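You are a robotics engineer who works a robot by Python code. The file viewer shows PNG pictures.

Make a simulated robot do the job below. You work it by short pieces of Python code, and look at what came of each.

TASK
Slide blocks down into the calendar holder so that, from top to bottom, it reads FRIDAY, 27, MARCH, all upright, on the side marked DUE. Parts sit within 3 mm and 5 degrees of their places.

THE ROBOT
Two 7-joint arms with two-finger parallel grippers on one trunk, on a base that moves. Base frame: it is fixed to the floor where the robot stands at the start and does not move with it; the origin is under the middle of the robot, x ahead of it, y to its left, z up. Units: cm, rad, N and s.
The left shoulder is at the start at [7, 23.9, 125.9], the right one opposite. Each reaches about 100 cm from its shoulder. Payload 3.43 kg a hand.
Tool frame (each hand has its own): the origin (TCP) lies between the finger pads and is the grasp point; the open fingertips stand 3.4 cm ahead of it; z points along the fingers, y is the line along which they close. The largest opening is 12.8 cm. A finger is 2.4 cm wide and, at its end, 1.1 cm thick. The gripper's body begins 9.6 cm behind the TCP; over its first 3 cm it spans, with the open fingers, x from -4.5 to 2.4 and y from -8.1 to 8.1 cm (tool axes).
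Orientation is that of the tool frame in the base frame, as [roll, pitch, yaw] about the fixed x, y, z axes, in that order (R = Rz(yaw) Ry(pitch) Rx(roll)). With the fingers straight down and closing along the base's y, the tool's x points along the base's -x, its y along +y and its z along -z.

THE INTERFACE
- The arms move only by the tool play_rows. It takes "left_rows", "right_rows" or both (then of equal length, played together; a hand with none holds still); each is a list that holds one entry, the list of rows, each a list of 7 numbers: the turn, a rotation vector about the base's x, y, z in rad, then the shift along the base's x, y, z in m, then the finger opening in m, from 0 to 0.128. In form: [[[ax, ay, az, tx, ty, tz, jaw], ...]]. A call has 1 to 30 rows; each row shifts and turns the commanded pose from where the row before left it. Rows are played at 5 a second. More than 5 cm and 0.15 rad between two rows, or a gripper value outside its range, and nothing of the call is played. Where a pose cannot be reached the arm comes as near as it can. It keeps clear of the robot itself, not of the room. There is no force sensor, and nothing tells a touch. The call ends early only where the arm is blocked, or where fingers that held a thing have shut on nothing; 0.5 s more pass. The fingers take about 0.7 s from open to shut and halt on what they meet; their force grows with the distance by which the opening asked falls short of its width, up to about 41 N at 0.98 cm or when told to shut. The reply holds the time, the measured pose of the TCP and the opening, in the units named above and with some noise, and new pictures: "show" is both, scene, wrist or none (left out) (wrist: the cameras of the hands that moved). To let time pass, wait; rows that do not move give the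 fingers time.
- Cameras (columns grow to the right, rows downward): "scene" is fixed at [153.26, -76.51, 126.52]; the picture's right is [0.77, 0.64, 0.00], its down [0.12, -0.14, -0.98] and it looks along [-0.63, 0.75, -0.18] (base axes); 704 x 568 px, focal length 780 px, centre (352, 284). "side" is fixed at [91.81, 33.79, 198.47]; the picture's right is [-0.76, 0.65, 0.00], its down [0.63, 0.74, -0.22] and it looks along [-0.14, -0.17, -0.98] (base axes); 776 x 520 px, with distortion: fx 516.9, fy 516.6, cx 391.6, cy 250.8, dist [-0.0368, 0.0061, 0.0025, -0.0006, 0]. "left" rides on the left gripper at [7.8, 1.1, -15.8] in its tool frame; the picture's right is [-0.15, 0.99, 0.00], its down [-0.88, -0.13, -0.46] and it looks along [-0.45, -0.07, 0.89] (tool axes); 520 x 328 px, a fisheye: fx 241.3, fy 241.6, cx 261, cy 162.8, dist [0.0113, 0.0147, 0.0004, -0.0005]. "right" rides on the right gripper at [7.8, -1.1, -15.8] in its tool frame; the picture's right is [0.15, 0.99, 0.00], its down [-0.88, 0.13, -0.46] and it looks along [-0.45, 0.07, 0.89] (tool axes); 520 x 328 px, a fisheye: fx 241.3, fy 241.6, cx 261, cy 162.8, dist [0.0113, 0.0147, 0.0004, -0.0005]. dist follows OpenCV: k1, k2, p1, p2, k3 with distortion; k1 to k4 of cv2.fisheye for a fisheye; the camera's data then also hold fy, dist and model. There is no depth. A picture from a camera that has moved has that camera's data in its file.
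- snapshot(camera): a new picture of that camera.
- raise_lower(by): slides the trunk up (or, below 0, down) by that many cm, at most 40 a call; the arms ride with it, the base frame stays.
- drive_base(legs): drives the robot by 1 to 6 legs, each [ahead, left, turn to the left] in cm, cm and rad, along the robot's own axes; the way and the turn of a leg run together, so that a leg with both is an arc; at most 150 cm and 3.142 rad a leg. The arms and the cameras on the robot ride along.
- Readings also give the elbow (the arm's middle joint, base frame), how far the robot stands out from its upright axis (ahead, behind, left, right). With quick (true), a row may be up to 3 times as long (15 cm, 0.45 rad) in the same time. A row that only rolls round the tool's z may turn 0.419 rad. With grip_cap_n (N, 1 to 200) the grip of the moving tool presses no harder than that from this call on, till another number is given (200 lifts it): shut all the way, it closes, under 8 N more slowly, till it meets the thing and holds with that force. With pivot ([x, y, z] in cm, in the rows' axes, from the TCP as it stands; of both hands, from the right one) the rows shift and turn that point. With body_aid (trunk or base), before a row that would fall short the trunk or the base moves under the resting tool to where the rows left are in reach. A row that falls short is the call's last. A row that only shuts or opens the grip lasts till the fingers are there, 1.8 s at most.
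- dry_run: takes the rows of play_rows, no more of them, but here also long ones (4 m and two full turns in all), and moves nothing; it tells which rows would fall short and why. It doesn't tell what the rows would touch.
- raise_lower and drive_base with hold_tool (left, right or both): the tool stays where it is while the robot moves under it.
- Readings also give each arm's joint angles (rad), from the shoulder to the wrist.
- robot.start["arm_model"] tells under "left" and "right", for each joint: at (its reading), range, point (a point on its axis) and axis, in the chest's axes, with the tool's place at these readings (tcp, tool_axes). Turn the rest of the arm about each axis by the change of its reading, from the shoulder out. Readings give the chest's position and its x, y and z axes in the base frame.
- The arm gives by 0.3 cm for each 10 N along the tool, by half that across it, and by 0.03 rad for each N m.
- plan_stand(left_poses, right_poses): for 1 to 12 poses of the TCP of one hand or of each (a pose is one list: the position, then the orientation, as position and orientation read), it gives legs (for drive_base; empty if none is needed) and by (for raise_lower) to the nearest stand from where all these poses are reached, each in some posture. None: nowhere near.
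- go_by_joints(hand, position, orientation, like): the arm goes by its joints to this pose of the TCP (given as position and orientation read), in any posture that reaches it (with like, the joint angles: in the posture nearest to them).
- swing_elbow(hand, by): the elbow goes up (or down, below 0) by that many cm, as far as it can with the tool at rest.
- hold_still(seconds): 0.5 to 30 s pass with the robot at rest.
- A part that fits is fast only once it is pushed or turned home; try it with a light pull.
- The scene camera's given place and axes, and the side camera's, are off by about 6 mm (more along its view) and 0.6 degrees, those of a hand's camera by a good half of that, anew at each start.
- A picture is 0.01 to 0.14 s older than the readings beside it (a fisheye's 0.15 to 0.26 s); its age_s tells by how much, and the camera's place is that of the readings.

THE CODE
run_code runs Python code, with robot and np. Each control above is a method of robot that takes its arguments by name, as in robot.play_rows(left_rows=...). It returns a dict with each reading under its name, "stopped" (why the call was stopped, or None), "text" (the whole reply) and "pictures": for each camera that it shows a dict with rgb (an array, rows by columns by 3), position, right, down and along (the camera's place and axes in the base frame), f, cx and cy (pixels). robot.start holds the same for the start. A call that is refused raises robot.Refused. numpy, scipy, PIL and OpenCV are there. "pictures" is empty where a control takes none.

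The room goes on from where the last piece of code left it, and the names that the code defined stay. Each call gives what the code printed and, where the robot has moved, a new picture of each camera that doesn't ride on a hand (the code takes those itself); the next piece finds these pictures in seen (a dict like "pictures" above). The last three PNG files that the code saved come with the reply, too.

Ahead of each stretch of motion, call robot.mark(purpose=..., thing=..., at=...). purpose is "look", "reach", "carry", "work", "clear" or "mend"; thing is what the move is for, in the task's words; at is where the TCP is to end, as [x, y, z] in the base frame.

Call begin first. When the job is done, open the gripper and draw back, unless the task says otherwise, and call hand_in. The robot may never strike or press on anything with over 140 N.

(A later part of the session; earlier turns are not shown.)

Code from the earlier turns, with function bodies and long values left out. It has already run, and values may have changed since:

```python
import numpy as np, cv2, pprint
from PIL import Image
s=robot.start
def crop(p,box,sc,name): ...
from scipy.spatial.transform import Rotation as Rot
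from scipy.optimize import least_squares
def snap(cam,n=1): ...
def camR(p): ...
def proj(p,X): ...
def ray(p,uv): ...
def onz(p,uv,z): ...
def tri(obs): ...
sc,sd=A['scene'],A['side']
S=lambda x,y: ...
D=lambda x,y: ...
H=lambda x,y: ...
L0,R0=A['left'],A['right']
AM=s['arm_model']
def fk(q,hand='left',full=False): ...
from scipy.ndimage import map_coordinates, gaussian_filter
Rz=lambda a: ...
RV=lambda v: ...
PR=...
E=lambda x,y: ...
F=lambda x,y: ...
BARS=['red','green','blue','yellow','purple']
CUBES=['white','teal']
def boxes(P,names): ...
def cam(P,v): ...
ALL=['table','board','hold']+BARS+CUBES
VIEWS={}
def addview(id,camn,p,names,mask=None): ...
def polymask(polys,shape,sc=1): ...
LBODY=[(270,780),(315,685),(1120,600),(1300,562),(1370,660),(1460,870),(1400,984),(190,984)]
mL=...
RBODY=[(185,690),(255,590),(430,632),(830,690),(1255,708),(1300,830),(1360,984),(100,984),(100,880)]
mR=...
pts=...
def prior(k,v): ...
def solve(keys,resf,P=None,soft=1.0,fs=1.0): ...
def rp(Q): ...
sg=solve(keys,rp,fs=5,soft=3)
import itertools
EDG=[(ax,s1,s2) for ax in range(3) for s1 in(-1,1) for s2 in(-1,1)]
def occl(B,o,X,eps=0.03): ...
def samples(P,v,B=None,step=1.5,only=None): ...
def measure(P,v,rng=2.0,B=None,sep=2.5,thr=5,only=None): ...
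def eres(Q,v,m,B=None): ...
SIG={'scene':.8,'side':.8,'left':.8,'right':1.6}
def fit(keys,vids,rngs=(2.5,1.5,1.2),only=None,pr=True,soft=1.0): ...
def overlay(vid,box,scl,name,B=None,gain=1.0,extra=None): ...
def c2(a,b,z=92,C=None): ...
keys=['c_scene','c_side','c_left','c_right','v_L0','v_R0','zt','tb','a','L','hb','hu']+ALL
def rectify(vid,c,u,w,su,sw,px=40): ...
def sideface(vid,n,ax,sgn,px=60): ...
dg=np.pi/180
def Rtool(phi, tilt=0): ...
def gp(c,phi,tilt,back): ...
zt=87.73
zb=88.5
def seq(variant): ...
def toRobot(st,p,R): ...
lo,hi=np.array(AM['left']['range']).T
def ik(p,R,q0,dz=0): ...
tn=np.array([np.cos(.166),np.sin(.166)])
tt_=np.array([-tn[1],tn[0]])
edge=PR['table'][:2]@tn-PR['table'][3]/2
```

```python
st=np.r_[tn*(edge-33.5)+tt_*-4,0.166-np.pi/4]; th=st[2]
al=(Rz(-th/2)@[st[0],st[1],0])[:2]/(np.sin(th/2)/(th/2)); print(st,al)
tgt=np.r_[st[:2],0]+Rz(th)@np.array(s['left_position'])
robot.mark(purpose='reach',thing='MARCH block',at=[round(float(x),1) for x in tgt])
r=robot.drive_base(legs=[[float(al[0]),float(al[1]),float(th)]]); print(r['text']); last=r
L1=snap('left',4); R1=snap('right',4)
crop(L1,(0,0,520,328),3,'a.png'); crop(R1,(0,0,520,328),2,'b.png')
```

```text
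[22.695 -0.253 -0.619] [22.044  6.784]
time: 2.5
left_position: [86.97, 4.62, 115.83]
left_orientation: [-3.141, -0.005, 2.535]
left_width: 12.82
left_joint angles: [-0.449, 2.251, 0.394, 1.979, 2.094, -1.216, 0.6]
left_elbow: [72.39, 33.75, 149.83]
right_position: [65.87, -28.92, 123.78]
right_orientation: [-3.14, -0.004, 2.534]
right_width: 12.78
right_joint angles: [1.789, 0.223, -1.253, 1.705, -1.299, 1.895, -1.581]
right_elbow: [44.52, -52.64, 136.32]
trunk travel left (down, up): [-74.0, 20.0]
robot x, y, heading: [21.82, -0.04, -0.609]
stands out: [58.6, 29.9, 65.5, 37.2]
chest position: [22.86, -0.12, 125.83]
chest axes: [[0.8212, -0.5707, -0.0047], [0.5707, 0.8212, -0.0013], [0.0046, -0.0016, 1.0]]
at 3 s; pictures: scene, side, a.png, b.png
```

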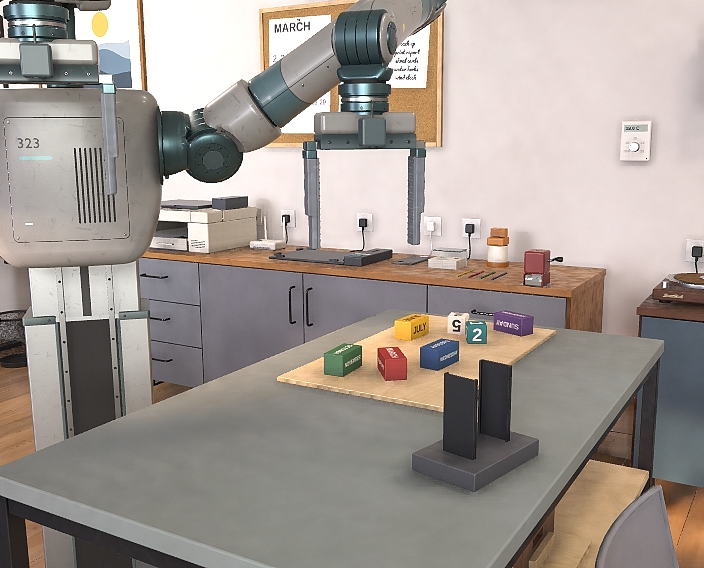

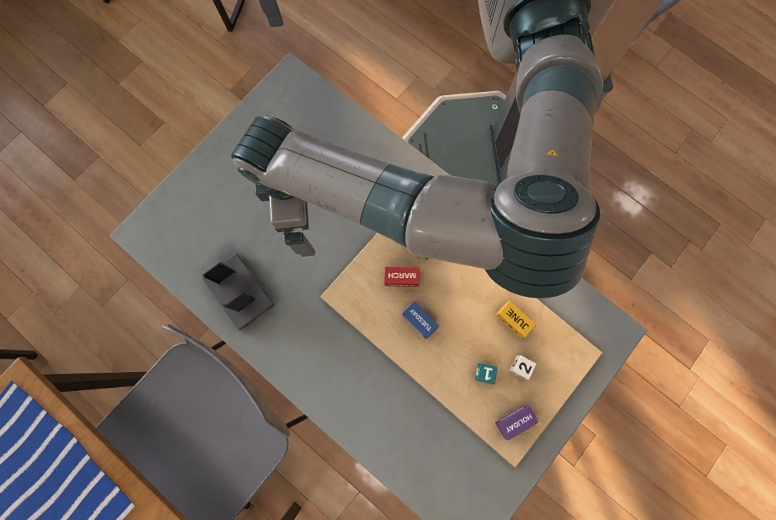

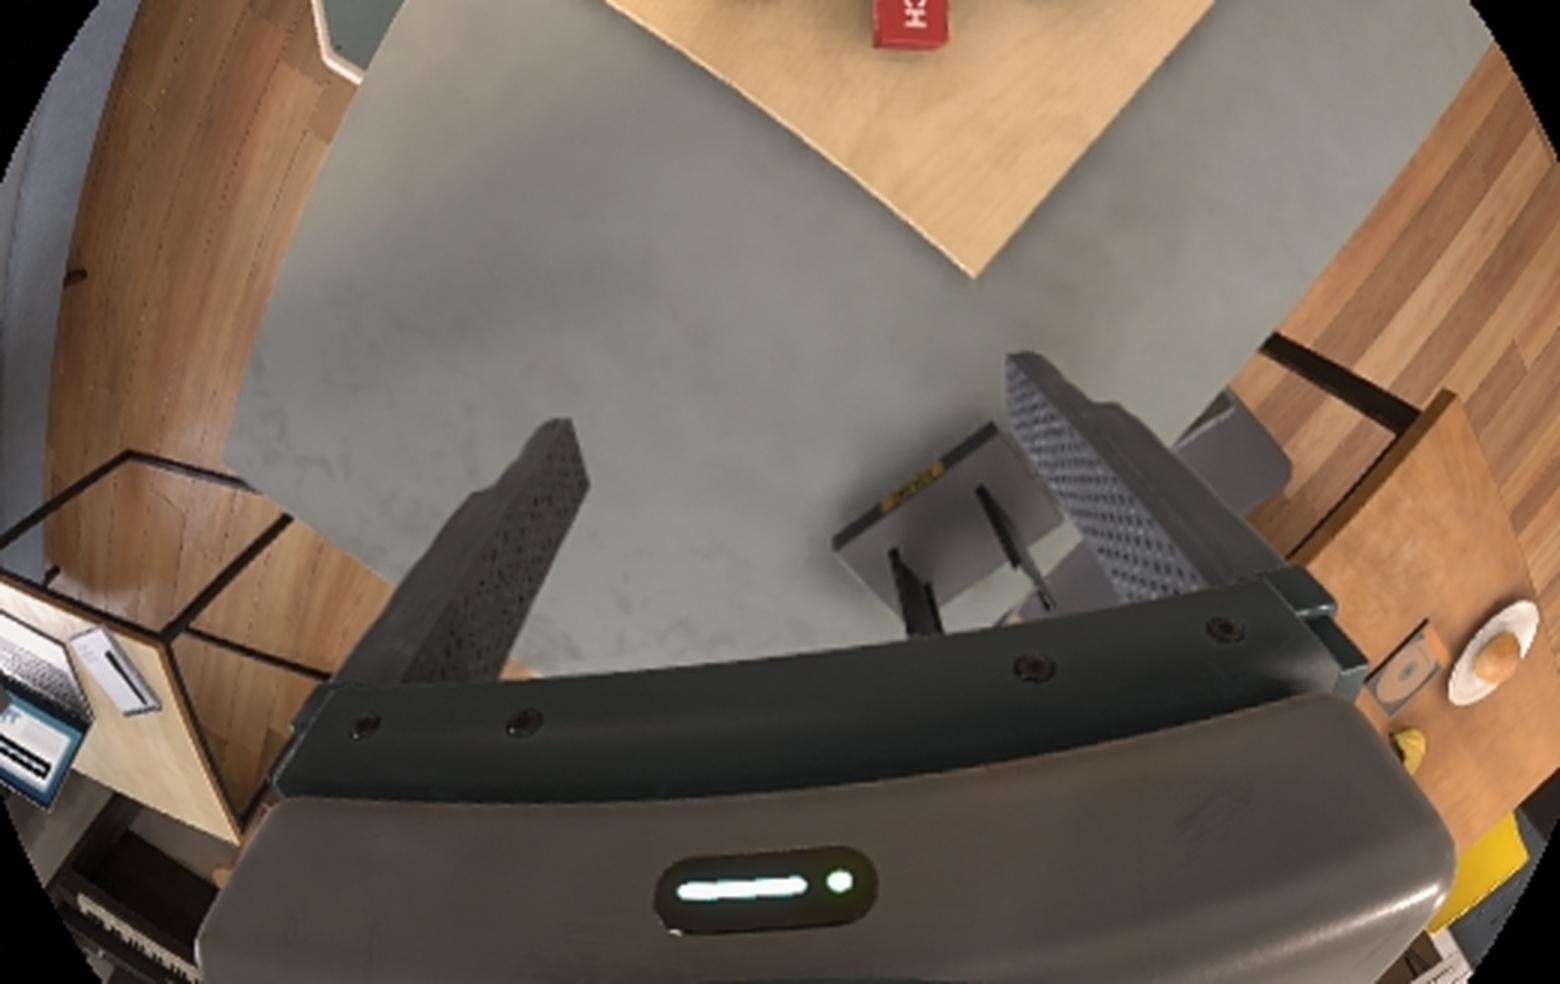

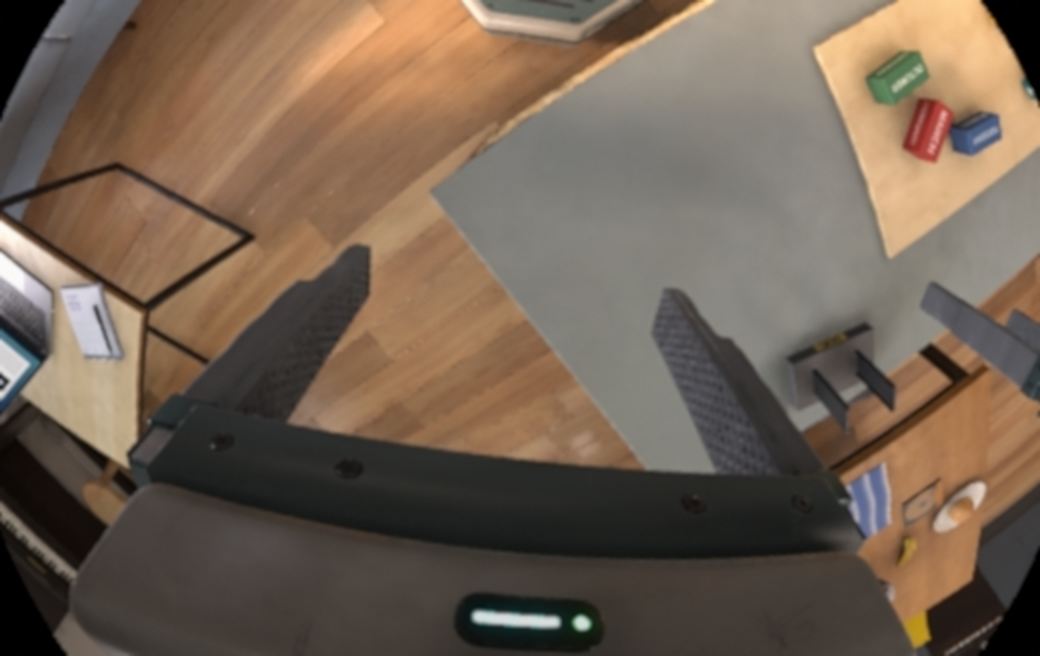

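```python
from scipy.interpolate import PchipInterpolator
def rd(r,h='left'): return np.array(r[h+'_position'],float),Rot.from_euler('xyz',r[h+'_orientation']).as_matrix()
CMD=dict(p=rd(last)[0],R=rd(last)[1],j=12.8); LOG=[]
def path(wps,v=4.0,w=0.135,ease=True,start=None,nmin=1):
    # wps: list of (p,R,jaw cm); smooth path from the commanded pose
    c=CMD if start is None else start
    Ps=[c['p']]+[np.array(x[0],float) for x in wps]; Rs=[c['R']]+[x[1] for x in wps]; Js=[c['j']]+[x[2] for x in wps]
    Q=[Rot.from_matrix(R).as_quat() for R in Rs]
    for i in range(1,len(Q)):
        if Q[i]@Q[i-1]<0: Q[i]=-Q[i]
    d=[max(np.linalg.norm(Ps[i+1]-Ps[i])/v,Rot.from_matrix(Rs[i+1]@Rs[i].T).magnitude()/w,1e-3) for i in range(len(wps))]
    u=np.r_[0,np.cumsum(d)]; f=PchipInterpolator(u,np.c_[Ps,Q,Js]); uu=np.linspace(0,u[-1],600); Y=f(uu); RR=Rot.from_quat(Y[:,3:7])
    ds=np.maximum(np.linalg.norm(np.diff(Y[:,:3],axis=0),axis=1)/v,(RR[1:]*RR[:-1].inv()).magnitude()/w)+1e-9; Sx=np.r_[0,np.cumsum(ds)]
    n=nmin
    while True:
        k=np.arange(n); wt=np.minimum(1,np.minimum((k+1)/2.2,(n-k)/2.6)) if ease else np.ones(n)
        if wt.sum()>=Sx[-1]: break
        n+=1
    Y=f(np.interp(np.cumsum(wt)/wt.sum()*Sx[-1],Sx,uu))
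    return [(y[:3],Rot.from_quat(y[3:7]).as_matrix(),float(y[7])) for y in Y]
def torows(ps,start=None):
    c=CMD if start is None else start; p0,R0=c['p'],c['R']; rows=[]
    for p,R,j in ps:
        rows.append([*map(float,Rot.from_matrix(R@R0.T).as_rotvec()),*map(float,(p-p0)/100),float(np.clip(j/100,0,.128))]); p0,R0=p,R
    return rows
def play(ps,**kw):
    global last
    for i in range(0,len(ps),30):
        part=ps[i:i+30]; r=robot.play_rows(left_rows=[torows(part)],**kw); last=r
        CMD.update(p=part[-1][0].copy(),R=part[-1][1].copy(),j=part[-1][2]); p,R=rd(r)
        e=np.r_[p-CMD['p'],Rot.from_matrix(R@CMD['R'].T).as_rotvec()]; LOG.append((r['time'],CMD['p'].copy(),e))
        print('t',r['time'],'n',len(part),'p',p,'err',e,'w',r['left_width'],'q',r['left_joint angles'],'chest',r['chest position'])
        if r['stopped'] or np.linalg.norm(e[:3])>1: print(r['text']); raise RuntimeError('stopped')
    return r
def grip(j,**kw): return play([(CMD['p'],CMD['R'],j)],**kw)
def dry(ps):
    k=max(1,int(np.ceil(len(ps)/29))); q=ps[k-1::k]+[ps[-1]]
    t=robot.dry_run(left_rows=[torows(q)])['text']; print('dry:',t); return t.startswith('every row')
def mark(pu,th,p): robot.mark(purpose=pu,thing=th,at=[round(float(x),1) for x in p])
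def handpts(j):
    P=[]
    for sy in(-1,1):
        for z in np.arange(-9.6,3.41,.5):
            for x in(-1.2,0,1.2):
                for y in (j/2,j/2+.55,j/2+(1.1 if z>0 else 1.9)): P.append([x,sy*y,z])
    for x in (-4.5,-2,0,2.4):
        for y in np.linspace(-8.1,8.1,12):
            for z in(-9.6,-12.6,-15): P.append([x,y,z])
    for d in itertools.product((-2.5,2.5),(-2.5,0,2.5),(-3,1.5)): P.append(np.array([7.8,1.1,-15.8])+d)
    return np.array(P)
def clear(ps,names):
    B=boxes(PR,names); out={}; prev=(CMD['p'],CMD['R'],CMD['j'])
    for p,R,j in ps:
        X=p+handpts(j)@R.T
        for n,(c,Rb,h) in B.items():
            q=abs((X-c)@Rb)-h; d=(np.linalg.norm(np.maximum(q,0),axis=1)+np.minimum(q.max(1),0)).min(); out[n]=min(out.get(n,99),d)
    print('clearance',{k:round(float(v),2) for k,v in out.items() if v<5}); return out
def prior(k,v):
    if k in('c_scene','c_side'): return v/np.r_[.45,.45,.7,[.007]*3]
    if k in('c_left','c_right'): return v/np.r_[.25,.25,.35,[.005]*3]
    if k in('v_L0','v_R0'): return v/np.r_[.3,.3,.1,.002,.002,.004]
    if k.startswith('v_'): return v/np.r_[[.06]*3,[.002]*3]
    return None
addview('L1','left',L1,ALL,mL); addview('R1','right',R1,ALL,mR|polymask([[(915,280),(1040,300),(1040,400),(915,310)]],(328,520),2))
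PR['hu']=np.array([4.3,7.8,9.65,.25,.55])
def allkeys(): return ['c_scene','c_side','c_left','c_right']+[k for k in PR if k.startswith('v_')]+['zt','tb','a','L','hb']+ALL
M=fit(allkeys(),list(VIEWS),(2.5,1.5))
c,R,h=boxes(PR,['hold'])['hbase']
Image.fromarray(rectify('L1',c-R[:,0]*h[0],-R[:,1],R[:,2],14,3,60)).save('c.png')
cr=boxes(PR,['red'])['red'][0]; phi=PR['red'][2]-np.pi/2
pre=gp(cr,phi,-45*dg,10.5)
ps=path([(*pre,10.0)]); cl=clear(ps,ALL)
if dry(ps) and min(cl.values())>2:
    mark('reach','MARCH block',gp(cr,phi,-45*dg,2.65)[0]); play(ps)
    L2=snap('left',4); crop(L2,(0,0,520,328),3,'a.png')
```

```text
c_scene [-0.114  0.167  0.054  0.001 -0.006  0.008] +- [0.271 0.222 0.304 0.001 0.002 0.001]
c_side [-0.306 -0.457  0.302 -0.007 -0.001  0.001] +- [0.237 0.217 0.261 0.002 0.002 0.002]
c_left [-0.301  0.091 -0.347 -0.    -0.005  0.004] +- [0.155 0.176 0.203 0.003 0.002 0.002]
c_right [ 0.315 -0.127  0.183  0.006  0.005 -0.006] +- [0.172 0.186 0.214 0.003 0.002 0.002]
zt [87.852] +- [0.227]
tb [0.777] +- [0.022]
a [3.542] +- [0.013]
L [7.061] +- [0.035]
hb [ 8.859 13.842  2.074] +- [0.033 0.052 0.019]
table [ 83.87   17.426   0.168  59.756 103.27 ] +- [0.162 0.162 0.002 0.142 0.24 ]
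board [75.644 36.502  0.155 29.777 52.725] +- [0.174 0.175 0.002 0.081 0.13 ]
hold [107.056   0.634  -0.046] +- [0.174 0.163 0.003]
red [78.624 21.02  -0.733] +- [0.16  0.158 0.006]
green [71.055 17.671 -1.33 ] +- [0.157 0.158 0.007]
blue [81.621 30.439 -1.503] +- [0.169 0.168 0.008]
yellow [66.548 43.237 -1.466] +- [0.179 0.184 0.007]
purple [80.261 58.287 -0.214] +- [0.202 0.204 0.011]
white [72.045 51.196  0.369] +- [0.191 0.193 0.02 ]
teal [78.594 47.277 -0.934] +- [0.188 0.188 0.025]
{'sc0': (1158, 0.25), 'sd0': (793, 0.16), 'L0': (244, 0.17), 'R0': (378, 0.21), 'L1': (277, 0.16), 'R1': (414, 0.24)}
clearance {'red': 4.82, 'blue': 2.65}
dry: every row is in reach
t 6.2 n 14 p [83.37 26.61 97.82] err [-0.221  0.072 -0.004 -0.    -0.002  0.001] w 10.05 q [0.003, 1.801, -0.639, 1.595, 2.621, -1.297, 0.946] chest [22.75, -0.07, 125.88]
at 6 s; pictures: scene, side, c.png, a.png
```

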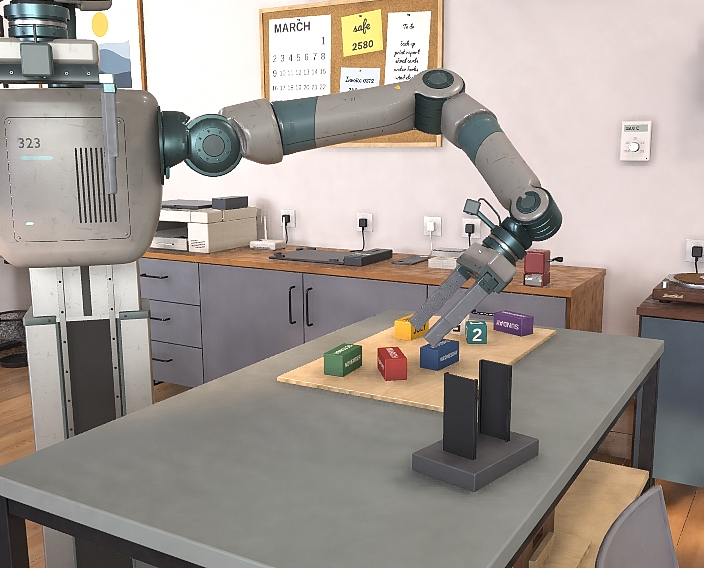

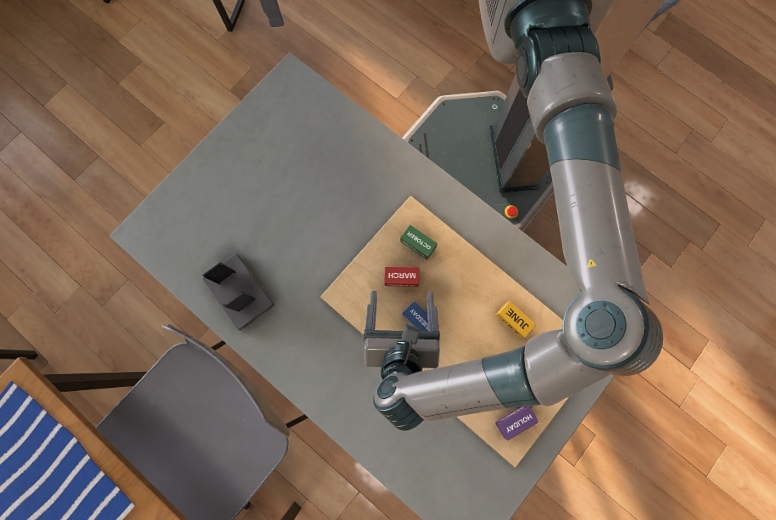

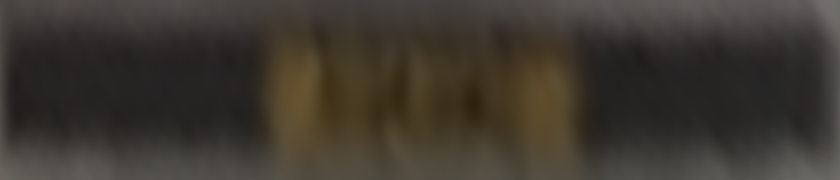

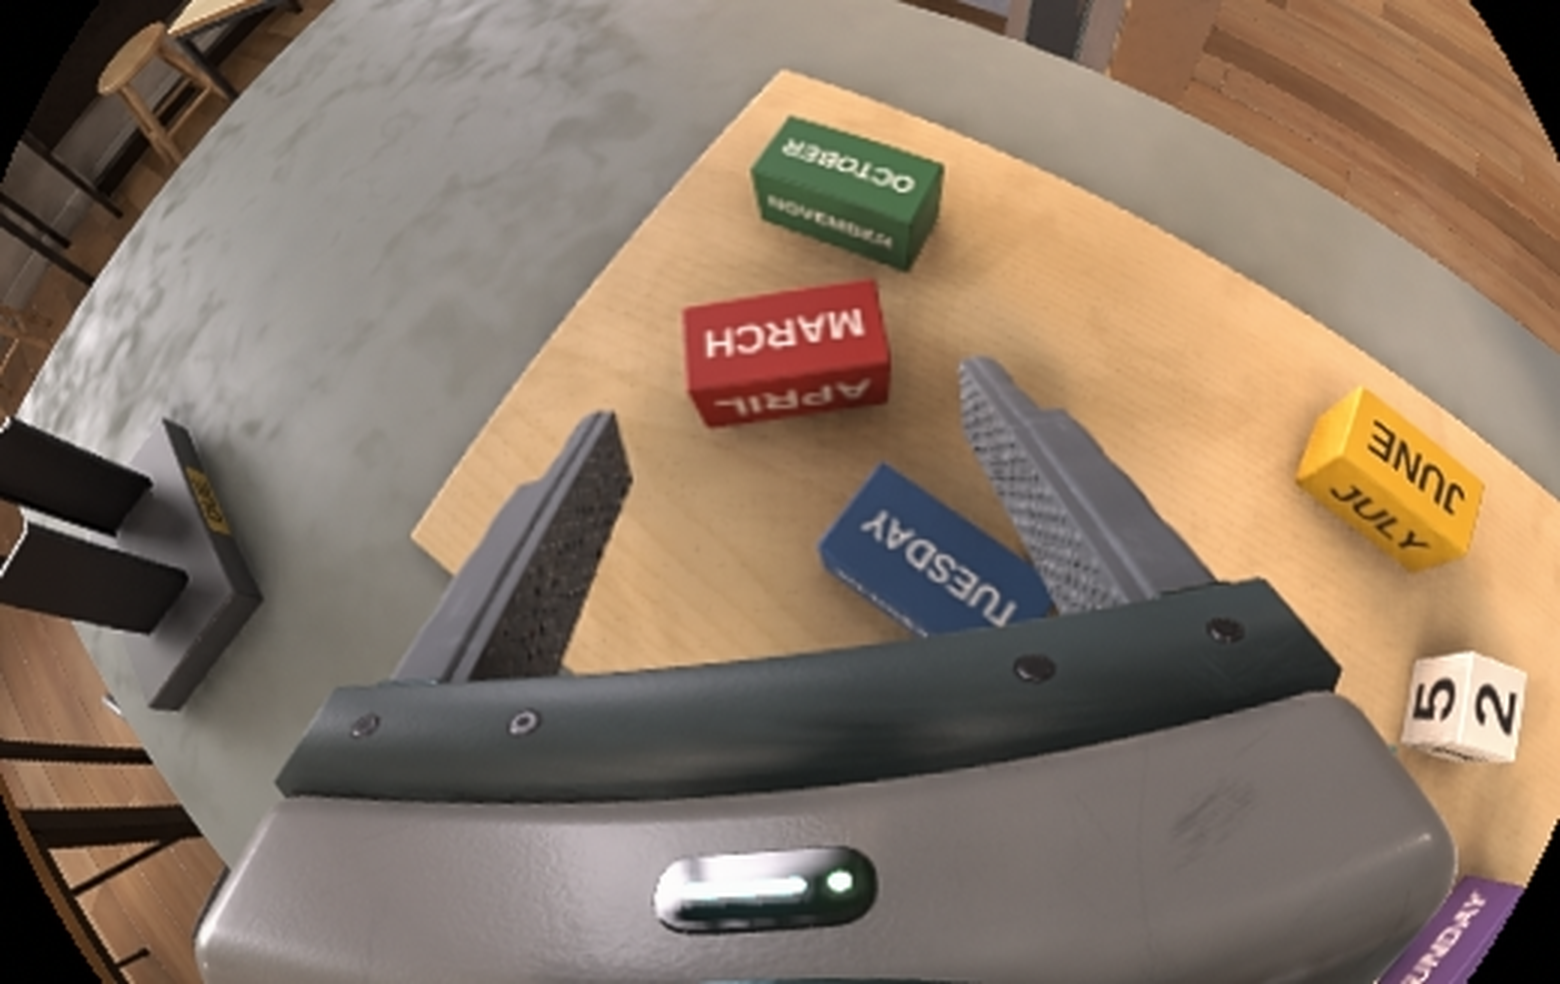

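```python
# nominal camera in the tool frame
pT,RT=rd(last); print((L2['position']-pT)@RT, camR(L2)@RT)
pT0,RT0=rd(s); print((L0['position']-pT0)@RT0, camR(L0)@RT0)
def toolcam(P=None):
    P=PR if P is None else P
    q={k:L2[k] for k in('f','fy','cx','cy','dist','model')}; q['position']=CT; q['right'],q['down'],q['along']=CM
    return cam(P,dict(p=q,cam='left',id='none'))
CT=((L2['position']-pT)@RT+(L0['position']-pT0)@RT0)/2; CM=(camR(L2)@RT+camR(L0)@RT0)/2
def fmask(j,extra=[]):
    C=toolcam(); polys=[np.array(LBODY)/3]
    for sy in(-1,1):
        for z0,z1,t in((-0.5,3.5,1.3),(-9.6,0,2.2)):
            X=[[x,sy*(j/2+y),z] for x in(-1.25,1.25) for y in(0,t) for z in np.linspace(z0,z1,5)]
            polys.append(cv2.convexHull(proj(C,X).astype(np.float32))[:,0])
    return polymask(polys+list(extra),(328,520))
addview('L2','left',L2,ALL,fmask(10.05))
M=fit(allkeys(),list(VIEWS),(3,2,1.3)); print(PR['v_L1'],PR['v_L2'],PR['v_L0'])
def fingerlines(j):
    X=[]
    for sy in(-1,1):
        X+=[[x,sy*j/2,z] for x in(-1.2,1.2) for z in np.arange(-8,3.41,.2)]+[[x,sy*j/2,3.4] for x in np.arange(-1.2,1.21,.15)]+[[1.2,sy*(j/2+y),3.4] for y in np.arange(0,1.11,.1)]
    return np.array(X)
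def toolpose(vid,P=None):
    P=PR if P is None else P
    Cw=cam(P,VIEWS[vid]); Ct=toolcam(P); R=camR(Cw).T@camR(Ct); return Cw['position']-R@Ct['position'],R
p_,R_=toolpose('L2'); print(p_,pT)
overlay('L2',(0,0,520,328),3,'a.png',extra=p_+fingerlines(10.05)@R_.T)
overlay('L2',(160,80,360,200),7,'b.png',extra=p_+fingerlines(10.05)@R_.T)
VIEWS['tmp']=dict(id='tmp',cam='scene',p=snap('scene',3),names=ALL,mask=None)
overlay('tmp',(370,270,490,390),8,'c.png',extra=p_+fingerlines(10.05)@R_.T); del VIEWS['tmp']
```

```text
[  7.803   1.03  -15.806] [[-0.145  0.989  0.002]
 [-0.881 -0.129 -0.455]
 [-0.45  -0.067  0.891]]
[  7.686   1.051 -15.74 ] [[-0.146  0.989 -0.001]
 [-0.88  -0.131 -0.458]
 [-0.453 -0.066  0.889]]
c_scene [-0.054  0.097  0.158  0.001 -0.005  0.008] +- [0.233 0.19  0.269 0.001 0.002 0.001]
c_side [-0.31  -0.413  0.401 -0.008 -0.002  0.002] +- [0.198 0.182 0.249 0.002 0.002 0.002]
c_left [-0.227  0.16  -0.185 -0.001 -0.005  0.005] +- [0.097 0.087 0.183 0.002 0.001 0.002]
c_right [ 0.333 -0.052  0.295  0.006  0.006 -0.006] +- [0.159 0.167 0.193 0.002 0.002 0.002]
zt [87.945] +- [0.179]
tb [0.811] +- [0.019]
a [3.496] +- [0.01]
L [7.122] +- [0.022]
hb [ 8.809 13.768  2.103] +- [0.029 0.041 0.016]
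table [ 84.038  17.453   0.167  59.596 103.073] +- [0.083 0.123 0.002 0.125 0.21 ]
board [75.839 36.51   0.154 29.676 52.588] +- [0.086 0.127 0.002 0.07  0.114]
hold [107.17    0.664  -0.049] +- [0.106 0.131 0.003]
red [78.769 21.028 -0.732] +- [0.074 0.116 0.004]
green [71.208 17.718 -1.329] +- [0.074 0.117 0.005]
blue [81.784 30.447 -1.502] +- [0.081 0.12  0.006]
yellow [66.751 43.225 -1.469] +- [0.092 0.132 0.005]
purple [80.444 58.294 -0.221] +- [0.111 0.149 0.01 ]
white [72.224 51.194  0.355] +- [0.101 0.14  0.012]
teal [78.763 47.24  -0.926] +- [0.102 0.138 0.025]
{'sc0': (1154, 0.25), 'sd0': (741, 0.17), 'L0': (258, 0.21), 'R0': (372, 0.22), 'L1': (280, 0.23), 'R1': (419, 0.25), 'L2': (1050, 0.16)}
[-0.015  0.035  0.101  0.    -0.001 -0.   ] [-0.006 -0.046 -0.082 -0.    -0.001 -0.001] [ 0.141 -0.178 -0.019 -0.001  0.     0.001]
[83.358 26.514 97.812] [83.37 26.61 97.82]
at 6 s; pictures: a.png, b.png, c.png
```

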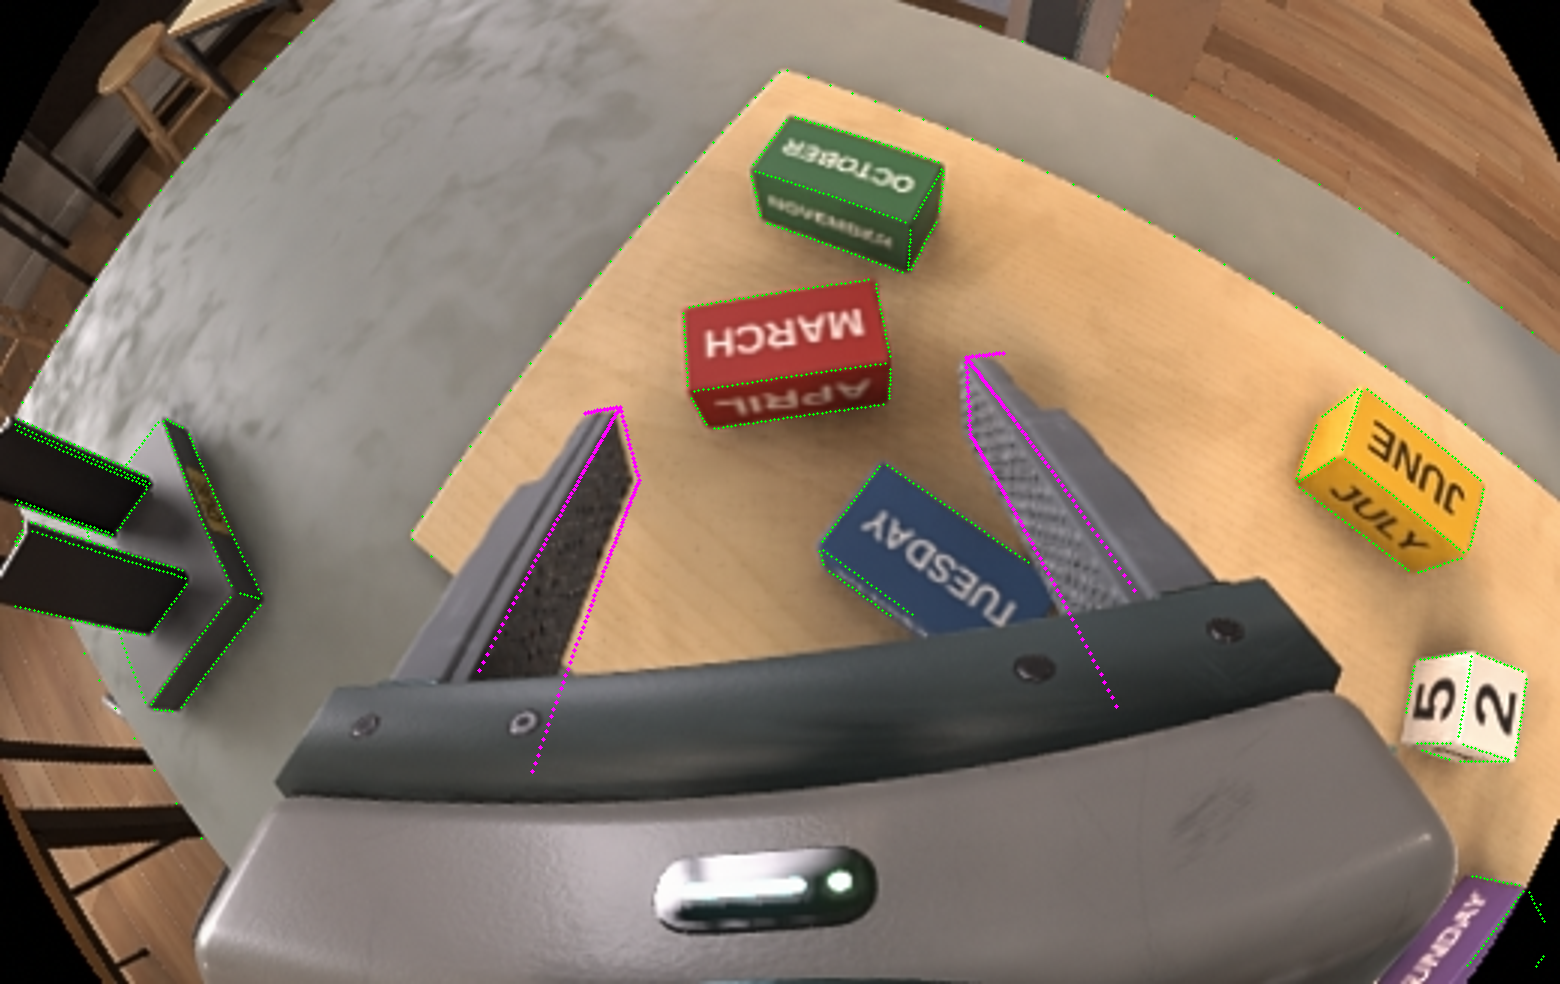

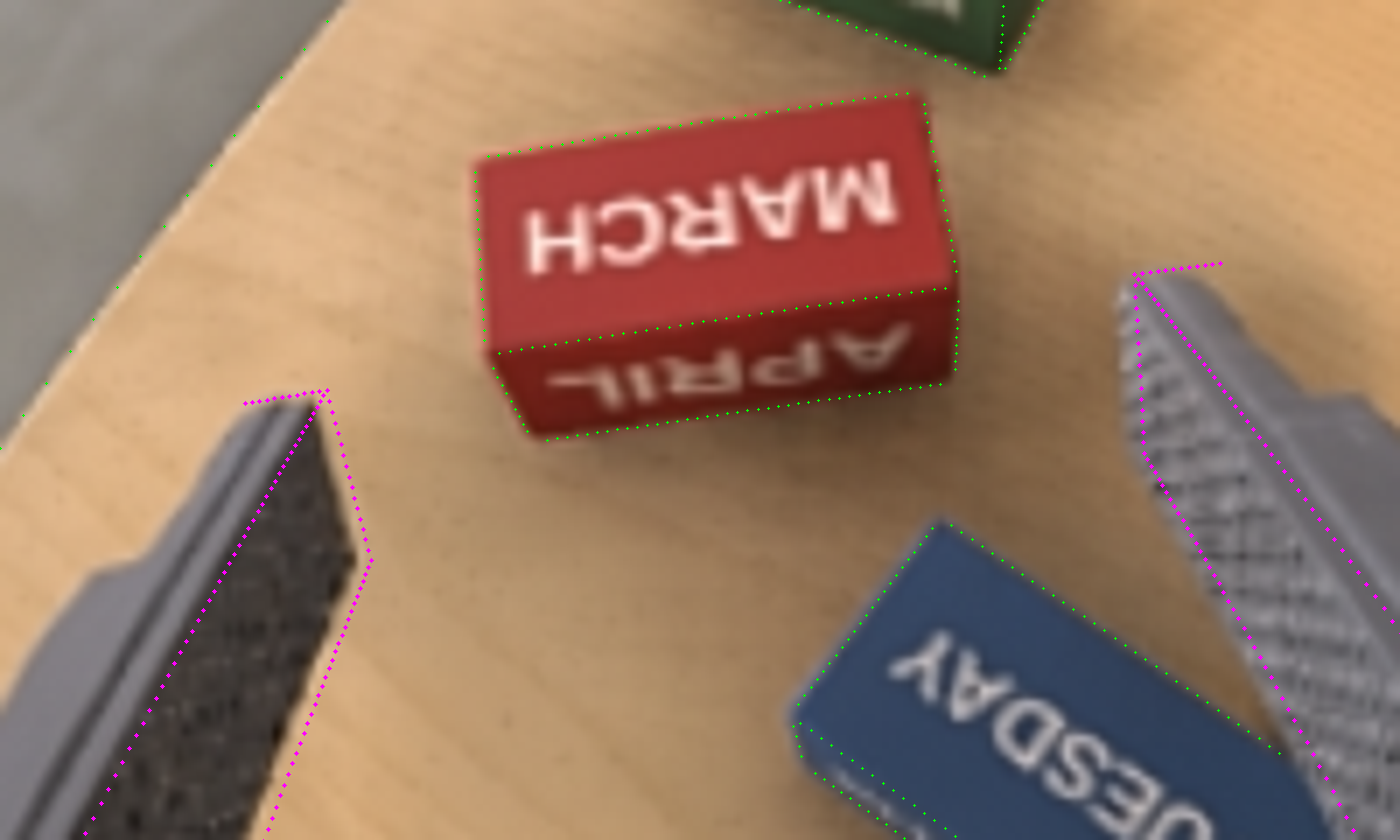

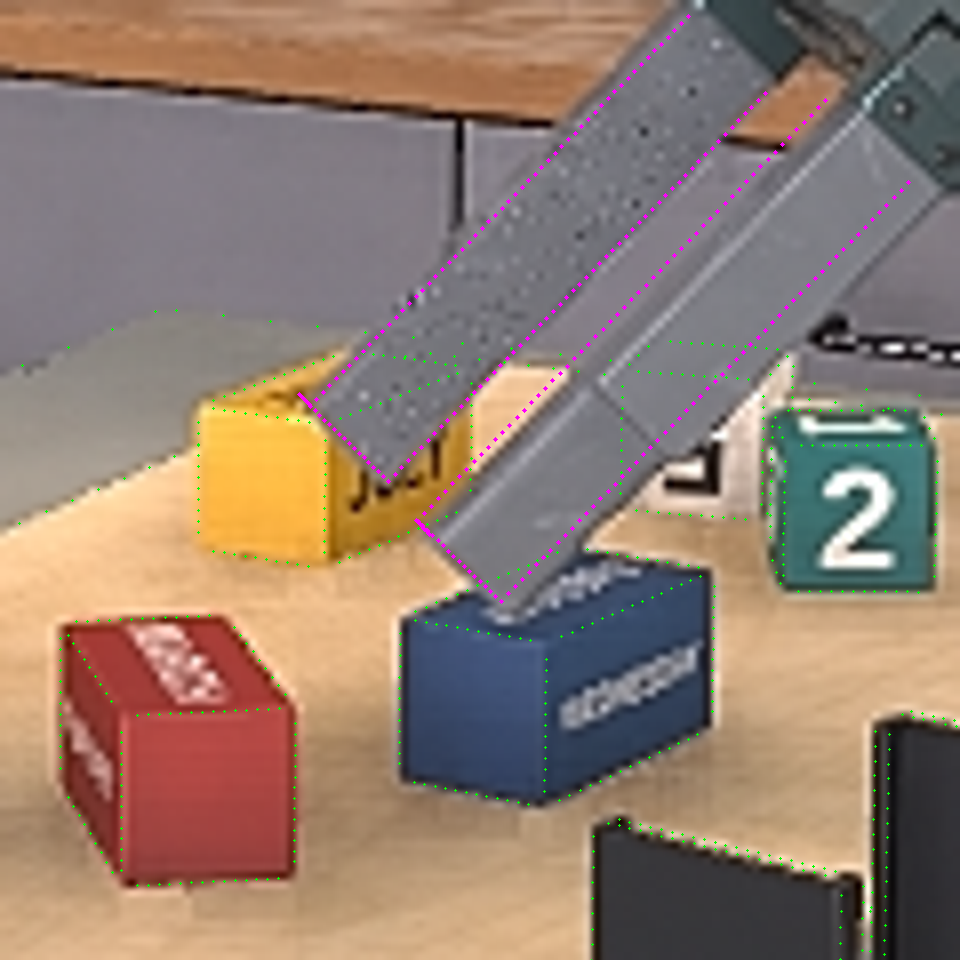

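```python
CT=np.array([7.77,1.13,-15.78]); al_=np.array([-.451,-.0665,.890]); al_/=np.linalg.norm(al_); rt_=np.cross(al_,[0,0,1.]); rt_/=np.linalg.norm(rt_); CM=np.array([rt_,np.cross(al_,rt_),al_]); print(CM)
def fuse(p,r):
    pT,RT=rd(r); q=dict(p); q['position']=(p['position']+pT+RT@CT)/2; Mx=(camR(p)+CM@RT.T)/2; q['right'],q['down'],q['along']=Mx; return q
VIEWS['L2']['p']=fuse(L2,last); VIEWS['L0']['p']=fuse(L0,s); VIEWS['L1']['p']=fuse(L1,{'left_position':[86.97,4.62,115.83],'left_orientation':[-3.141,-0.005,2.535]})
VIEWS['L2']['cmd']=(CMD['p'].copy(),CMD['R'].copy())
def edgefind(v,uv,nn,rng):
    if 'g' not in v: v['g']=[gaussian_filter(v['p']['rgb'][:,:,k].astype(float),0.6) for k in range(3)]
    ts=np.arange(-rng-.5,rng+.51,.125); Q=uv[:,None]+ts[None,:,None]*nn[:,None]
    I=np.stack([map_coordinates(g,[Q[...,1]-.5,Q[...,0]-.5],order=3,mode='nearest') for g in v['g']],-1)
    G=np.linalg.norm(I[:,8:]-I[:,:-8],axis=2); tt=ts[4:-4]; j=G.argmax(1)
    return tt[j],(j>0)&(j<len(tt)-1)&(G.max(1)>8)
FM=[]
def addfingers(vid,j):
    C=toolcam(); X=[];T=[]
    for sy in(-1,1):
        for z in np.linspace(-4,2.8,14): X.append([-1.15,sy*j/2,z]); T.append([0,0,1])
        for x in np.linspace(-.9,.8,8): X.append([x,sy*j/2,3.37]); T.append([1,0,0])
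    X=np.array(X);T=np.array(T); uv=proj(C,X); t=proj(C,X+.02*T)-uv; t/=np.linalg.norm(t,axis=1)[:,None]; nn=np.c_[-t[:,1],t[:,0]]
    d,ok=edgefind(VIEWS[vid],uv,nn,4); FM.append((X[ok],(uv+d[:,None]*nn)[ok],nn[ok]))
addfingers('L0',12.8); addfingers('L1',12.8); addfingers('L2',10.02)
PR['fw']=np.array([0.])
TIPX=np.array([[1.15,-5.01,3.37],[-1.15,-5.01,3.37],[1.15,5.01,3.37],[-1.15,5.01,3.37]]); TIPUV=np.array([[160+316/7,80+397/7],[160+358/7,80+560/7],[160+1119/7,80+282/7],[160+1126/7,80+452/7]])
def fres(Q):
    C=toolcam(Q); o=np.array([0,Q['fw'][0],0])
    return np.concatenate([((proj(C,X+np.sign(X)*o)-uv)*nn).sum(1)/1.0 for X,uv,nn in FM]+[(proj(C,TIPX+np.sign(TIPX)*o)-TIPUV).ravel()/.8])
print(np.round(fres(PR),1))
def fit(keys,vids,rngs=(2.5,1.5,1.2),only=None,pr=True,soft=1.0):
    for rng in rngs:
        M={i:measure(PR,VIEWS[i],rng,only=only) for i in vids}; M={i:m for i,m in M.items() if m is not None and len(m['n'])}
        sg=solve(keys,lambda Q:np.concatenate([eres(Q,VIEWS[i],m)/SIG[VIEWS[i]['cam']]*np.where((m['n']=='table')|(m['n']=='board'),.5,1) for i,m in M.items()]+([fres(Q)] if 'c_left' in keys else [])),fs=.7 if rng<2 else 2,soft=soft)
    if pr:
        for k in keys:
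            if (pr is True and not k.startswith('v_')) or pr==2 or (isinstance(pr,list) and k in pr): print(k,PR[k],'+-',sg[k])
        print({i:(len(m['n']),round(float(np.median(abs(eres(PR,VIEWS[i],m)))),2)) for i,m in M.items()})
    return M
M=fit(allkeys()+['fw'],list(VIEWS),(2,1.3),pr=['c_left','fw','zt','tb','a','L','red','hold','v_L1','v_L2']); print(np.round(fres(PR),1))
p_,R_=toolpose('L2'); print('actual-cmd',p_-CMD['p'],Rot.from_matrix(R_@CMD['R'].T).as_rotvec())
```

```text
[[-0.146  0.989  0.   ]
 [-0.881 -0.13  -0.456]
 [-0.451 -0.067  0.89 ]]
[ 1.3  1.  -3.5  0.8 -1.  -1.3  0.9  1.4  1.1  1.   0.9  1.   1.2  1.4  1.   1.4  1.   1.1  1.2  1.   1.1  1.1  1.   0.7  0.9  1.1  0.9  0.9  0.6
  0.9  0.9  0.7  0.8  0.8  0.8  0.8  1.3  1.1  1.4  1.2  1.5  1.4  1.5  1.5  1.3  1.1  1.3  1.2  1.   1.   1.1  1.3  1.1  1.   0.7  1.   1.1  1.2
  1.   1.2  1.   1.1  1.1  0.9  1.   1.   1.2 -2.6 -1.9  1.1  0.5 -3.  -1.8 -1.5  0.7 -3.5  0.6  1.4  1.1  1.  -2.   1.   1.4  1.4  1.4  1.3  1.5
 -2.   1.5  1.1  1.4  1.3  1.2  1.5  1.4  1.4  1.3  1.4  1.3  1.4  1.3  1.2  1.   1.1  1.2  1.1  1.4  1.4  1.5  1.2  1.4  1.2  1.5  1.2  1.  -3.5
  0.8 -1.5 -1.7 -1.4  1.   0.7 -1.6  0.9  0.8 -2.6  1.8 -2.6  1.6  1.2  1.4  2.3  1.2  0.2  1.3  0.2  1.4  0.   1.9  0.4]
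c_left [-0.132  0.194 -0.313 -0.001 -0.004  0.006] +- [0.03  0.037 0.137 0.002 0.001 0.002]
v_L1 [-0.043  0.015  0.066 -0.     0.001 -0.   ] +- [0.055 0.053 0.05  0.001 0.002 0.001]
v_L2 [ 0.027 -0.034 -0.065 -0.001 -0.001  0.   ] +- [0.055 0.052 0.048 0.002 0.001 0.001]
zt [88.053] +- [0.144]
tb [0.787] +- [0.026]
a [3.499] +- [0.009]
L [7.123] +- [0.022]
hold [107.161   0.811  -0.049] +- [0.083 0.077 0.002]
red [78.756 21.199 -0.732] +- [0.056 0.068 0.004]
fw [0.033] +- [0.039]
{'sc0': (1162, 0.26), 'sd0': (741, 0.18), 'L0': (234, 0.2), 'R0': (357, 0.16), 'L1': (282, 0.23), 'R1': (410, 0.24), 'L2': (1048, 0.15)}
[-0.1 -0.3 -4.8 -0.5 -2.2 -2.4 -0.3  0.2  0.  -0.1 -0.2 -0.   0.2  0.4  0.1  0.4  0.   0.2  0.3  0.   0.1  0.1 -0.  -0.3 -0.1  0.1 -0.1 -0.1 -0.3
 -0.  -0.  -0.1 -0.1 -0.1 -0.1 -0.1  0.1 -0.1  0.2  0.   0.3  0.2  0.3  0.3 -0.1 -0.2 -0.   0.  -0.2 -0.2 -0.   0.1  0.  -0.1 -0.3 -0.   0.1  0.3
  0.1  0.3  0.   0.2  0.2 -0.1  0.   0.   0.2 -3.6 -2.9  0.1 -0.5 -3.9 -2.7 -2.4 -0.1 -4.4 -0.2  0.5  0.3  0.2 -3.2 -0.2  0.2  0.2  0.2  0.   0.3
 -3.2 -0.  -0.4 -0.1 -0.2 -0.1  0.2  0.1  0.1 -0.   0.1  0.   0.2  0.1  0.1 -0.1  0.   0.2  0.   0.3  0.3  0.4  0.1  0.3  0.2  0.4  0.2 -0.  -4.5
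 -0.2 -2.5 -2.7 -2.3  0.1 -0.1 -2.5  0.  -0.4 -3.7  0.6 -3.8  0.5  0.1  0.2  1.1 -0.3  0.2 -0.2  0.  -0.1 -0.1  0.5  0.1]
actual-cmd [-0.136 -0.023 -0.045] [-0.002 -0.003  0.002]
at 6 s; pictures: none, as the robot has not moved
```

```python
CMD['p']=CMD['p']+[-.15,0,-.03]
cr=boxes(PR,['red'])['red'][0]; phi=PR['red'][2]-np.pi/2
g=gp(cr,phi,-45*dg,2.7)
ps=path([(*g,9.2)],v=2.5); clear(ps,ALL); play(ps)
r=grip(0,grip_cap_n=20)
def leftview(id,names,n=4):
    p=snap('left',n); addview(id,'left',fuse(p,last),names,fmask(last['left_width'])); VIEWS[id]['cmd']=(CMD['p'].copy(),CMD['R'].copy()); VIEWS[id]['w']=last['left_width']; return p
L3=leftview('L3',ALL); crop(L3,(0,0,520,328),2,'b.png')
assert 6.7<r['left_width']<7.3
a=PR['a'][0]; zt=PR['zt'][0]; hy=PR['hold'][2]
sp=np.array([92.5,2.5,zt+a/2])
w1=gp(cr+[0.3,-0.6,4.5],phi,-42*dg,2.7); w2=gp([86,11.5,97],phi-25*dg,0,2.7); w3=gp(sp+[0,0,3.5],np.pi+hy+3*dg,41*dg,2.7); w4=gp(sp+[0,0,1.0],np.pi+hy,45*dg,2.7)
ps=path([(*w,0) for w in(w1,w2,w3,w4)])
REST=[n for n in ALL if n!='red']
cl=clear([(p,R,7.1) for p,R,_ in ps],REST)
if dry(ps) and min(cl.values())>.8:
    mark('carry','MARCH block',gp(sp,np.pi+hy,45*dg,2.7)[0]); play(ps)
    L4=leftview('L4',REST); crop(L4,(0,0,520,328),3,'a.png')
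```

```text
clearance {'table': 1.19, 'board': 0.41, 'red': 1.04, 'green': 2.73, 'blue': 2.15}
t 8.4 n 5 p [79.83 22.56 92.61] err [-0.202 -0.059  0.111  0.001  0.001 -0.   ] w 9.28 q [-0.031, 1.731, -0.644, 1.73, 2.541, -1.131, 1.019] chest [22.73, -0.09, 125.88]
t 9.8 n 1 p [79.79 22.53 92.61] err [-0.242 -0.089  0.111  0.001 -0.001  0.003] w 7.2 q [-0.031, 1.731, -0.644, 1.731, 2.539, -1.127, 1.023] chest [22.73, -0.09, 125.88]
clearance {'table': 1.41, 'board': 2.16, 'green': 2.8, 'blue': 2.74}
dry: every row is in reach
t 13.7 n 16 p [90.61  2.53 92.89] err [ 0.017 -0.063  0.179 -0.002 -0.001 -0.001] w 7.17 q [-1.143, 2.374, 0.351, 2.313, 0.424, -1.274, 2.524] chest [22.86, -0.34, 125.86]
at 14 s; pictures: scene, side, b.png, a.png
```

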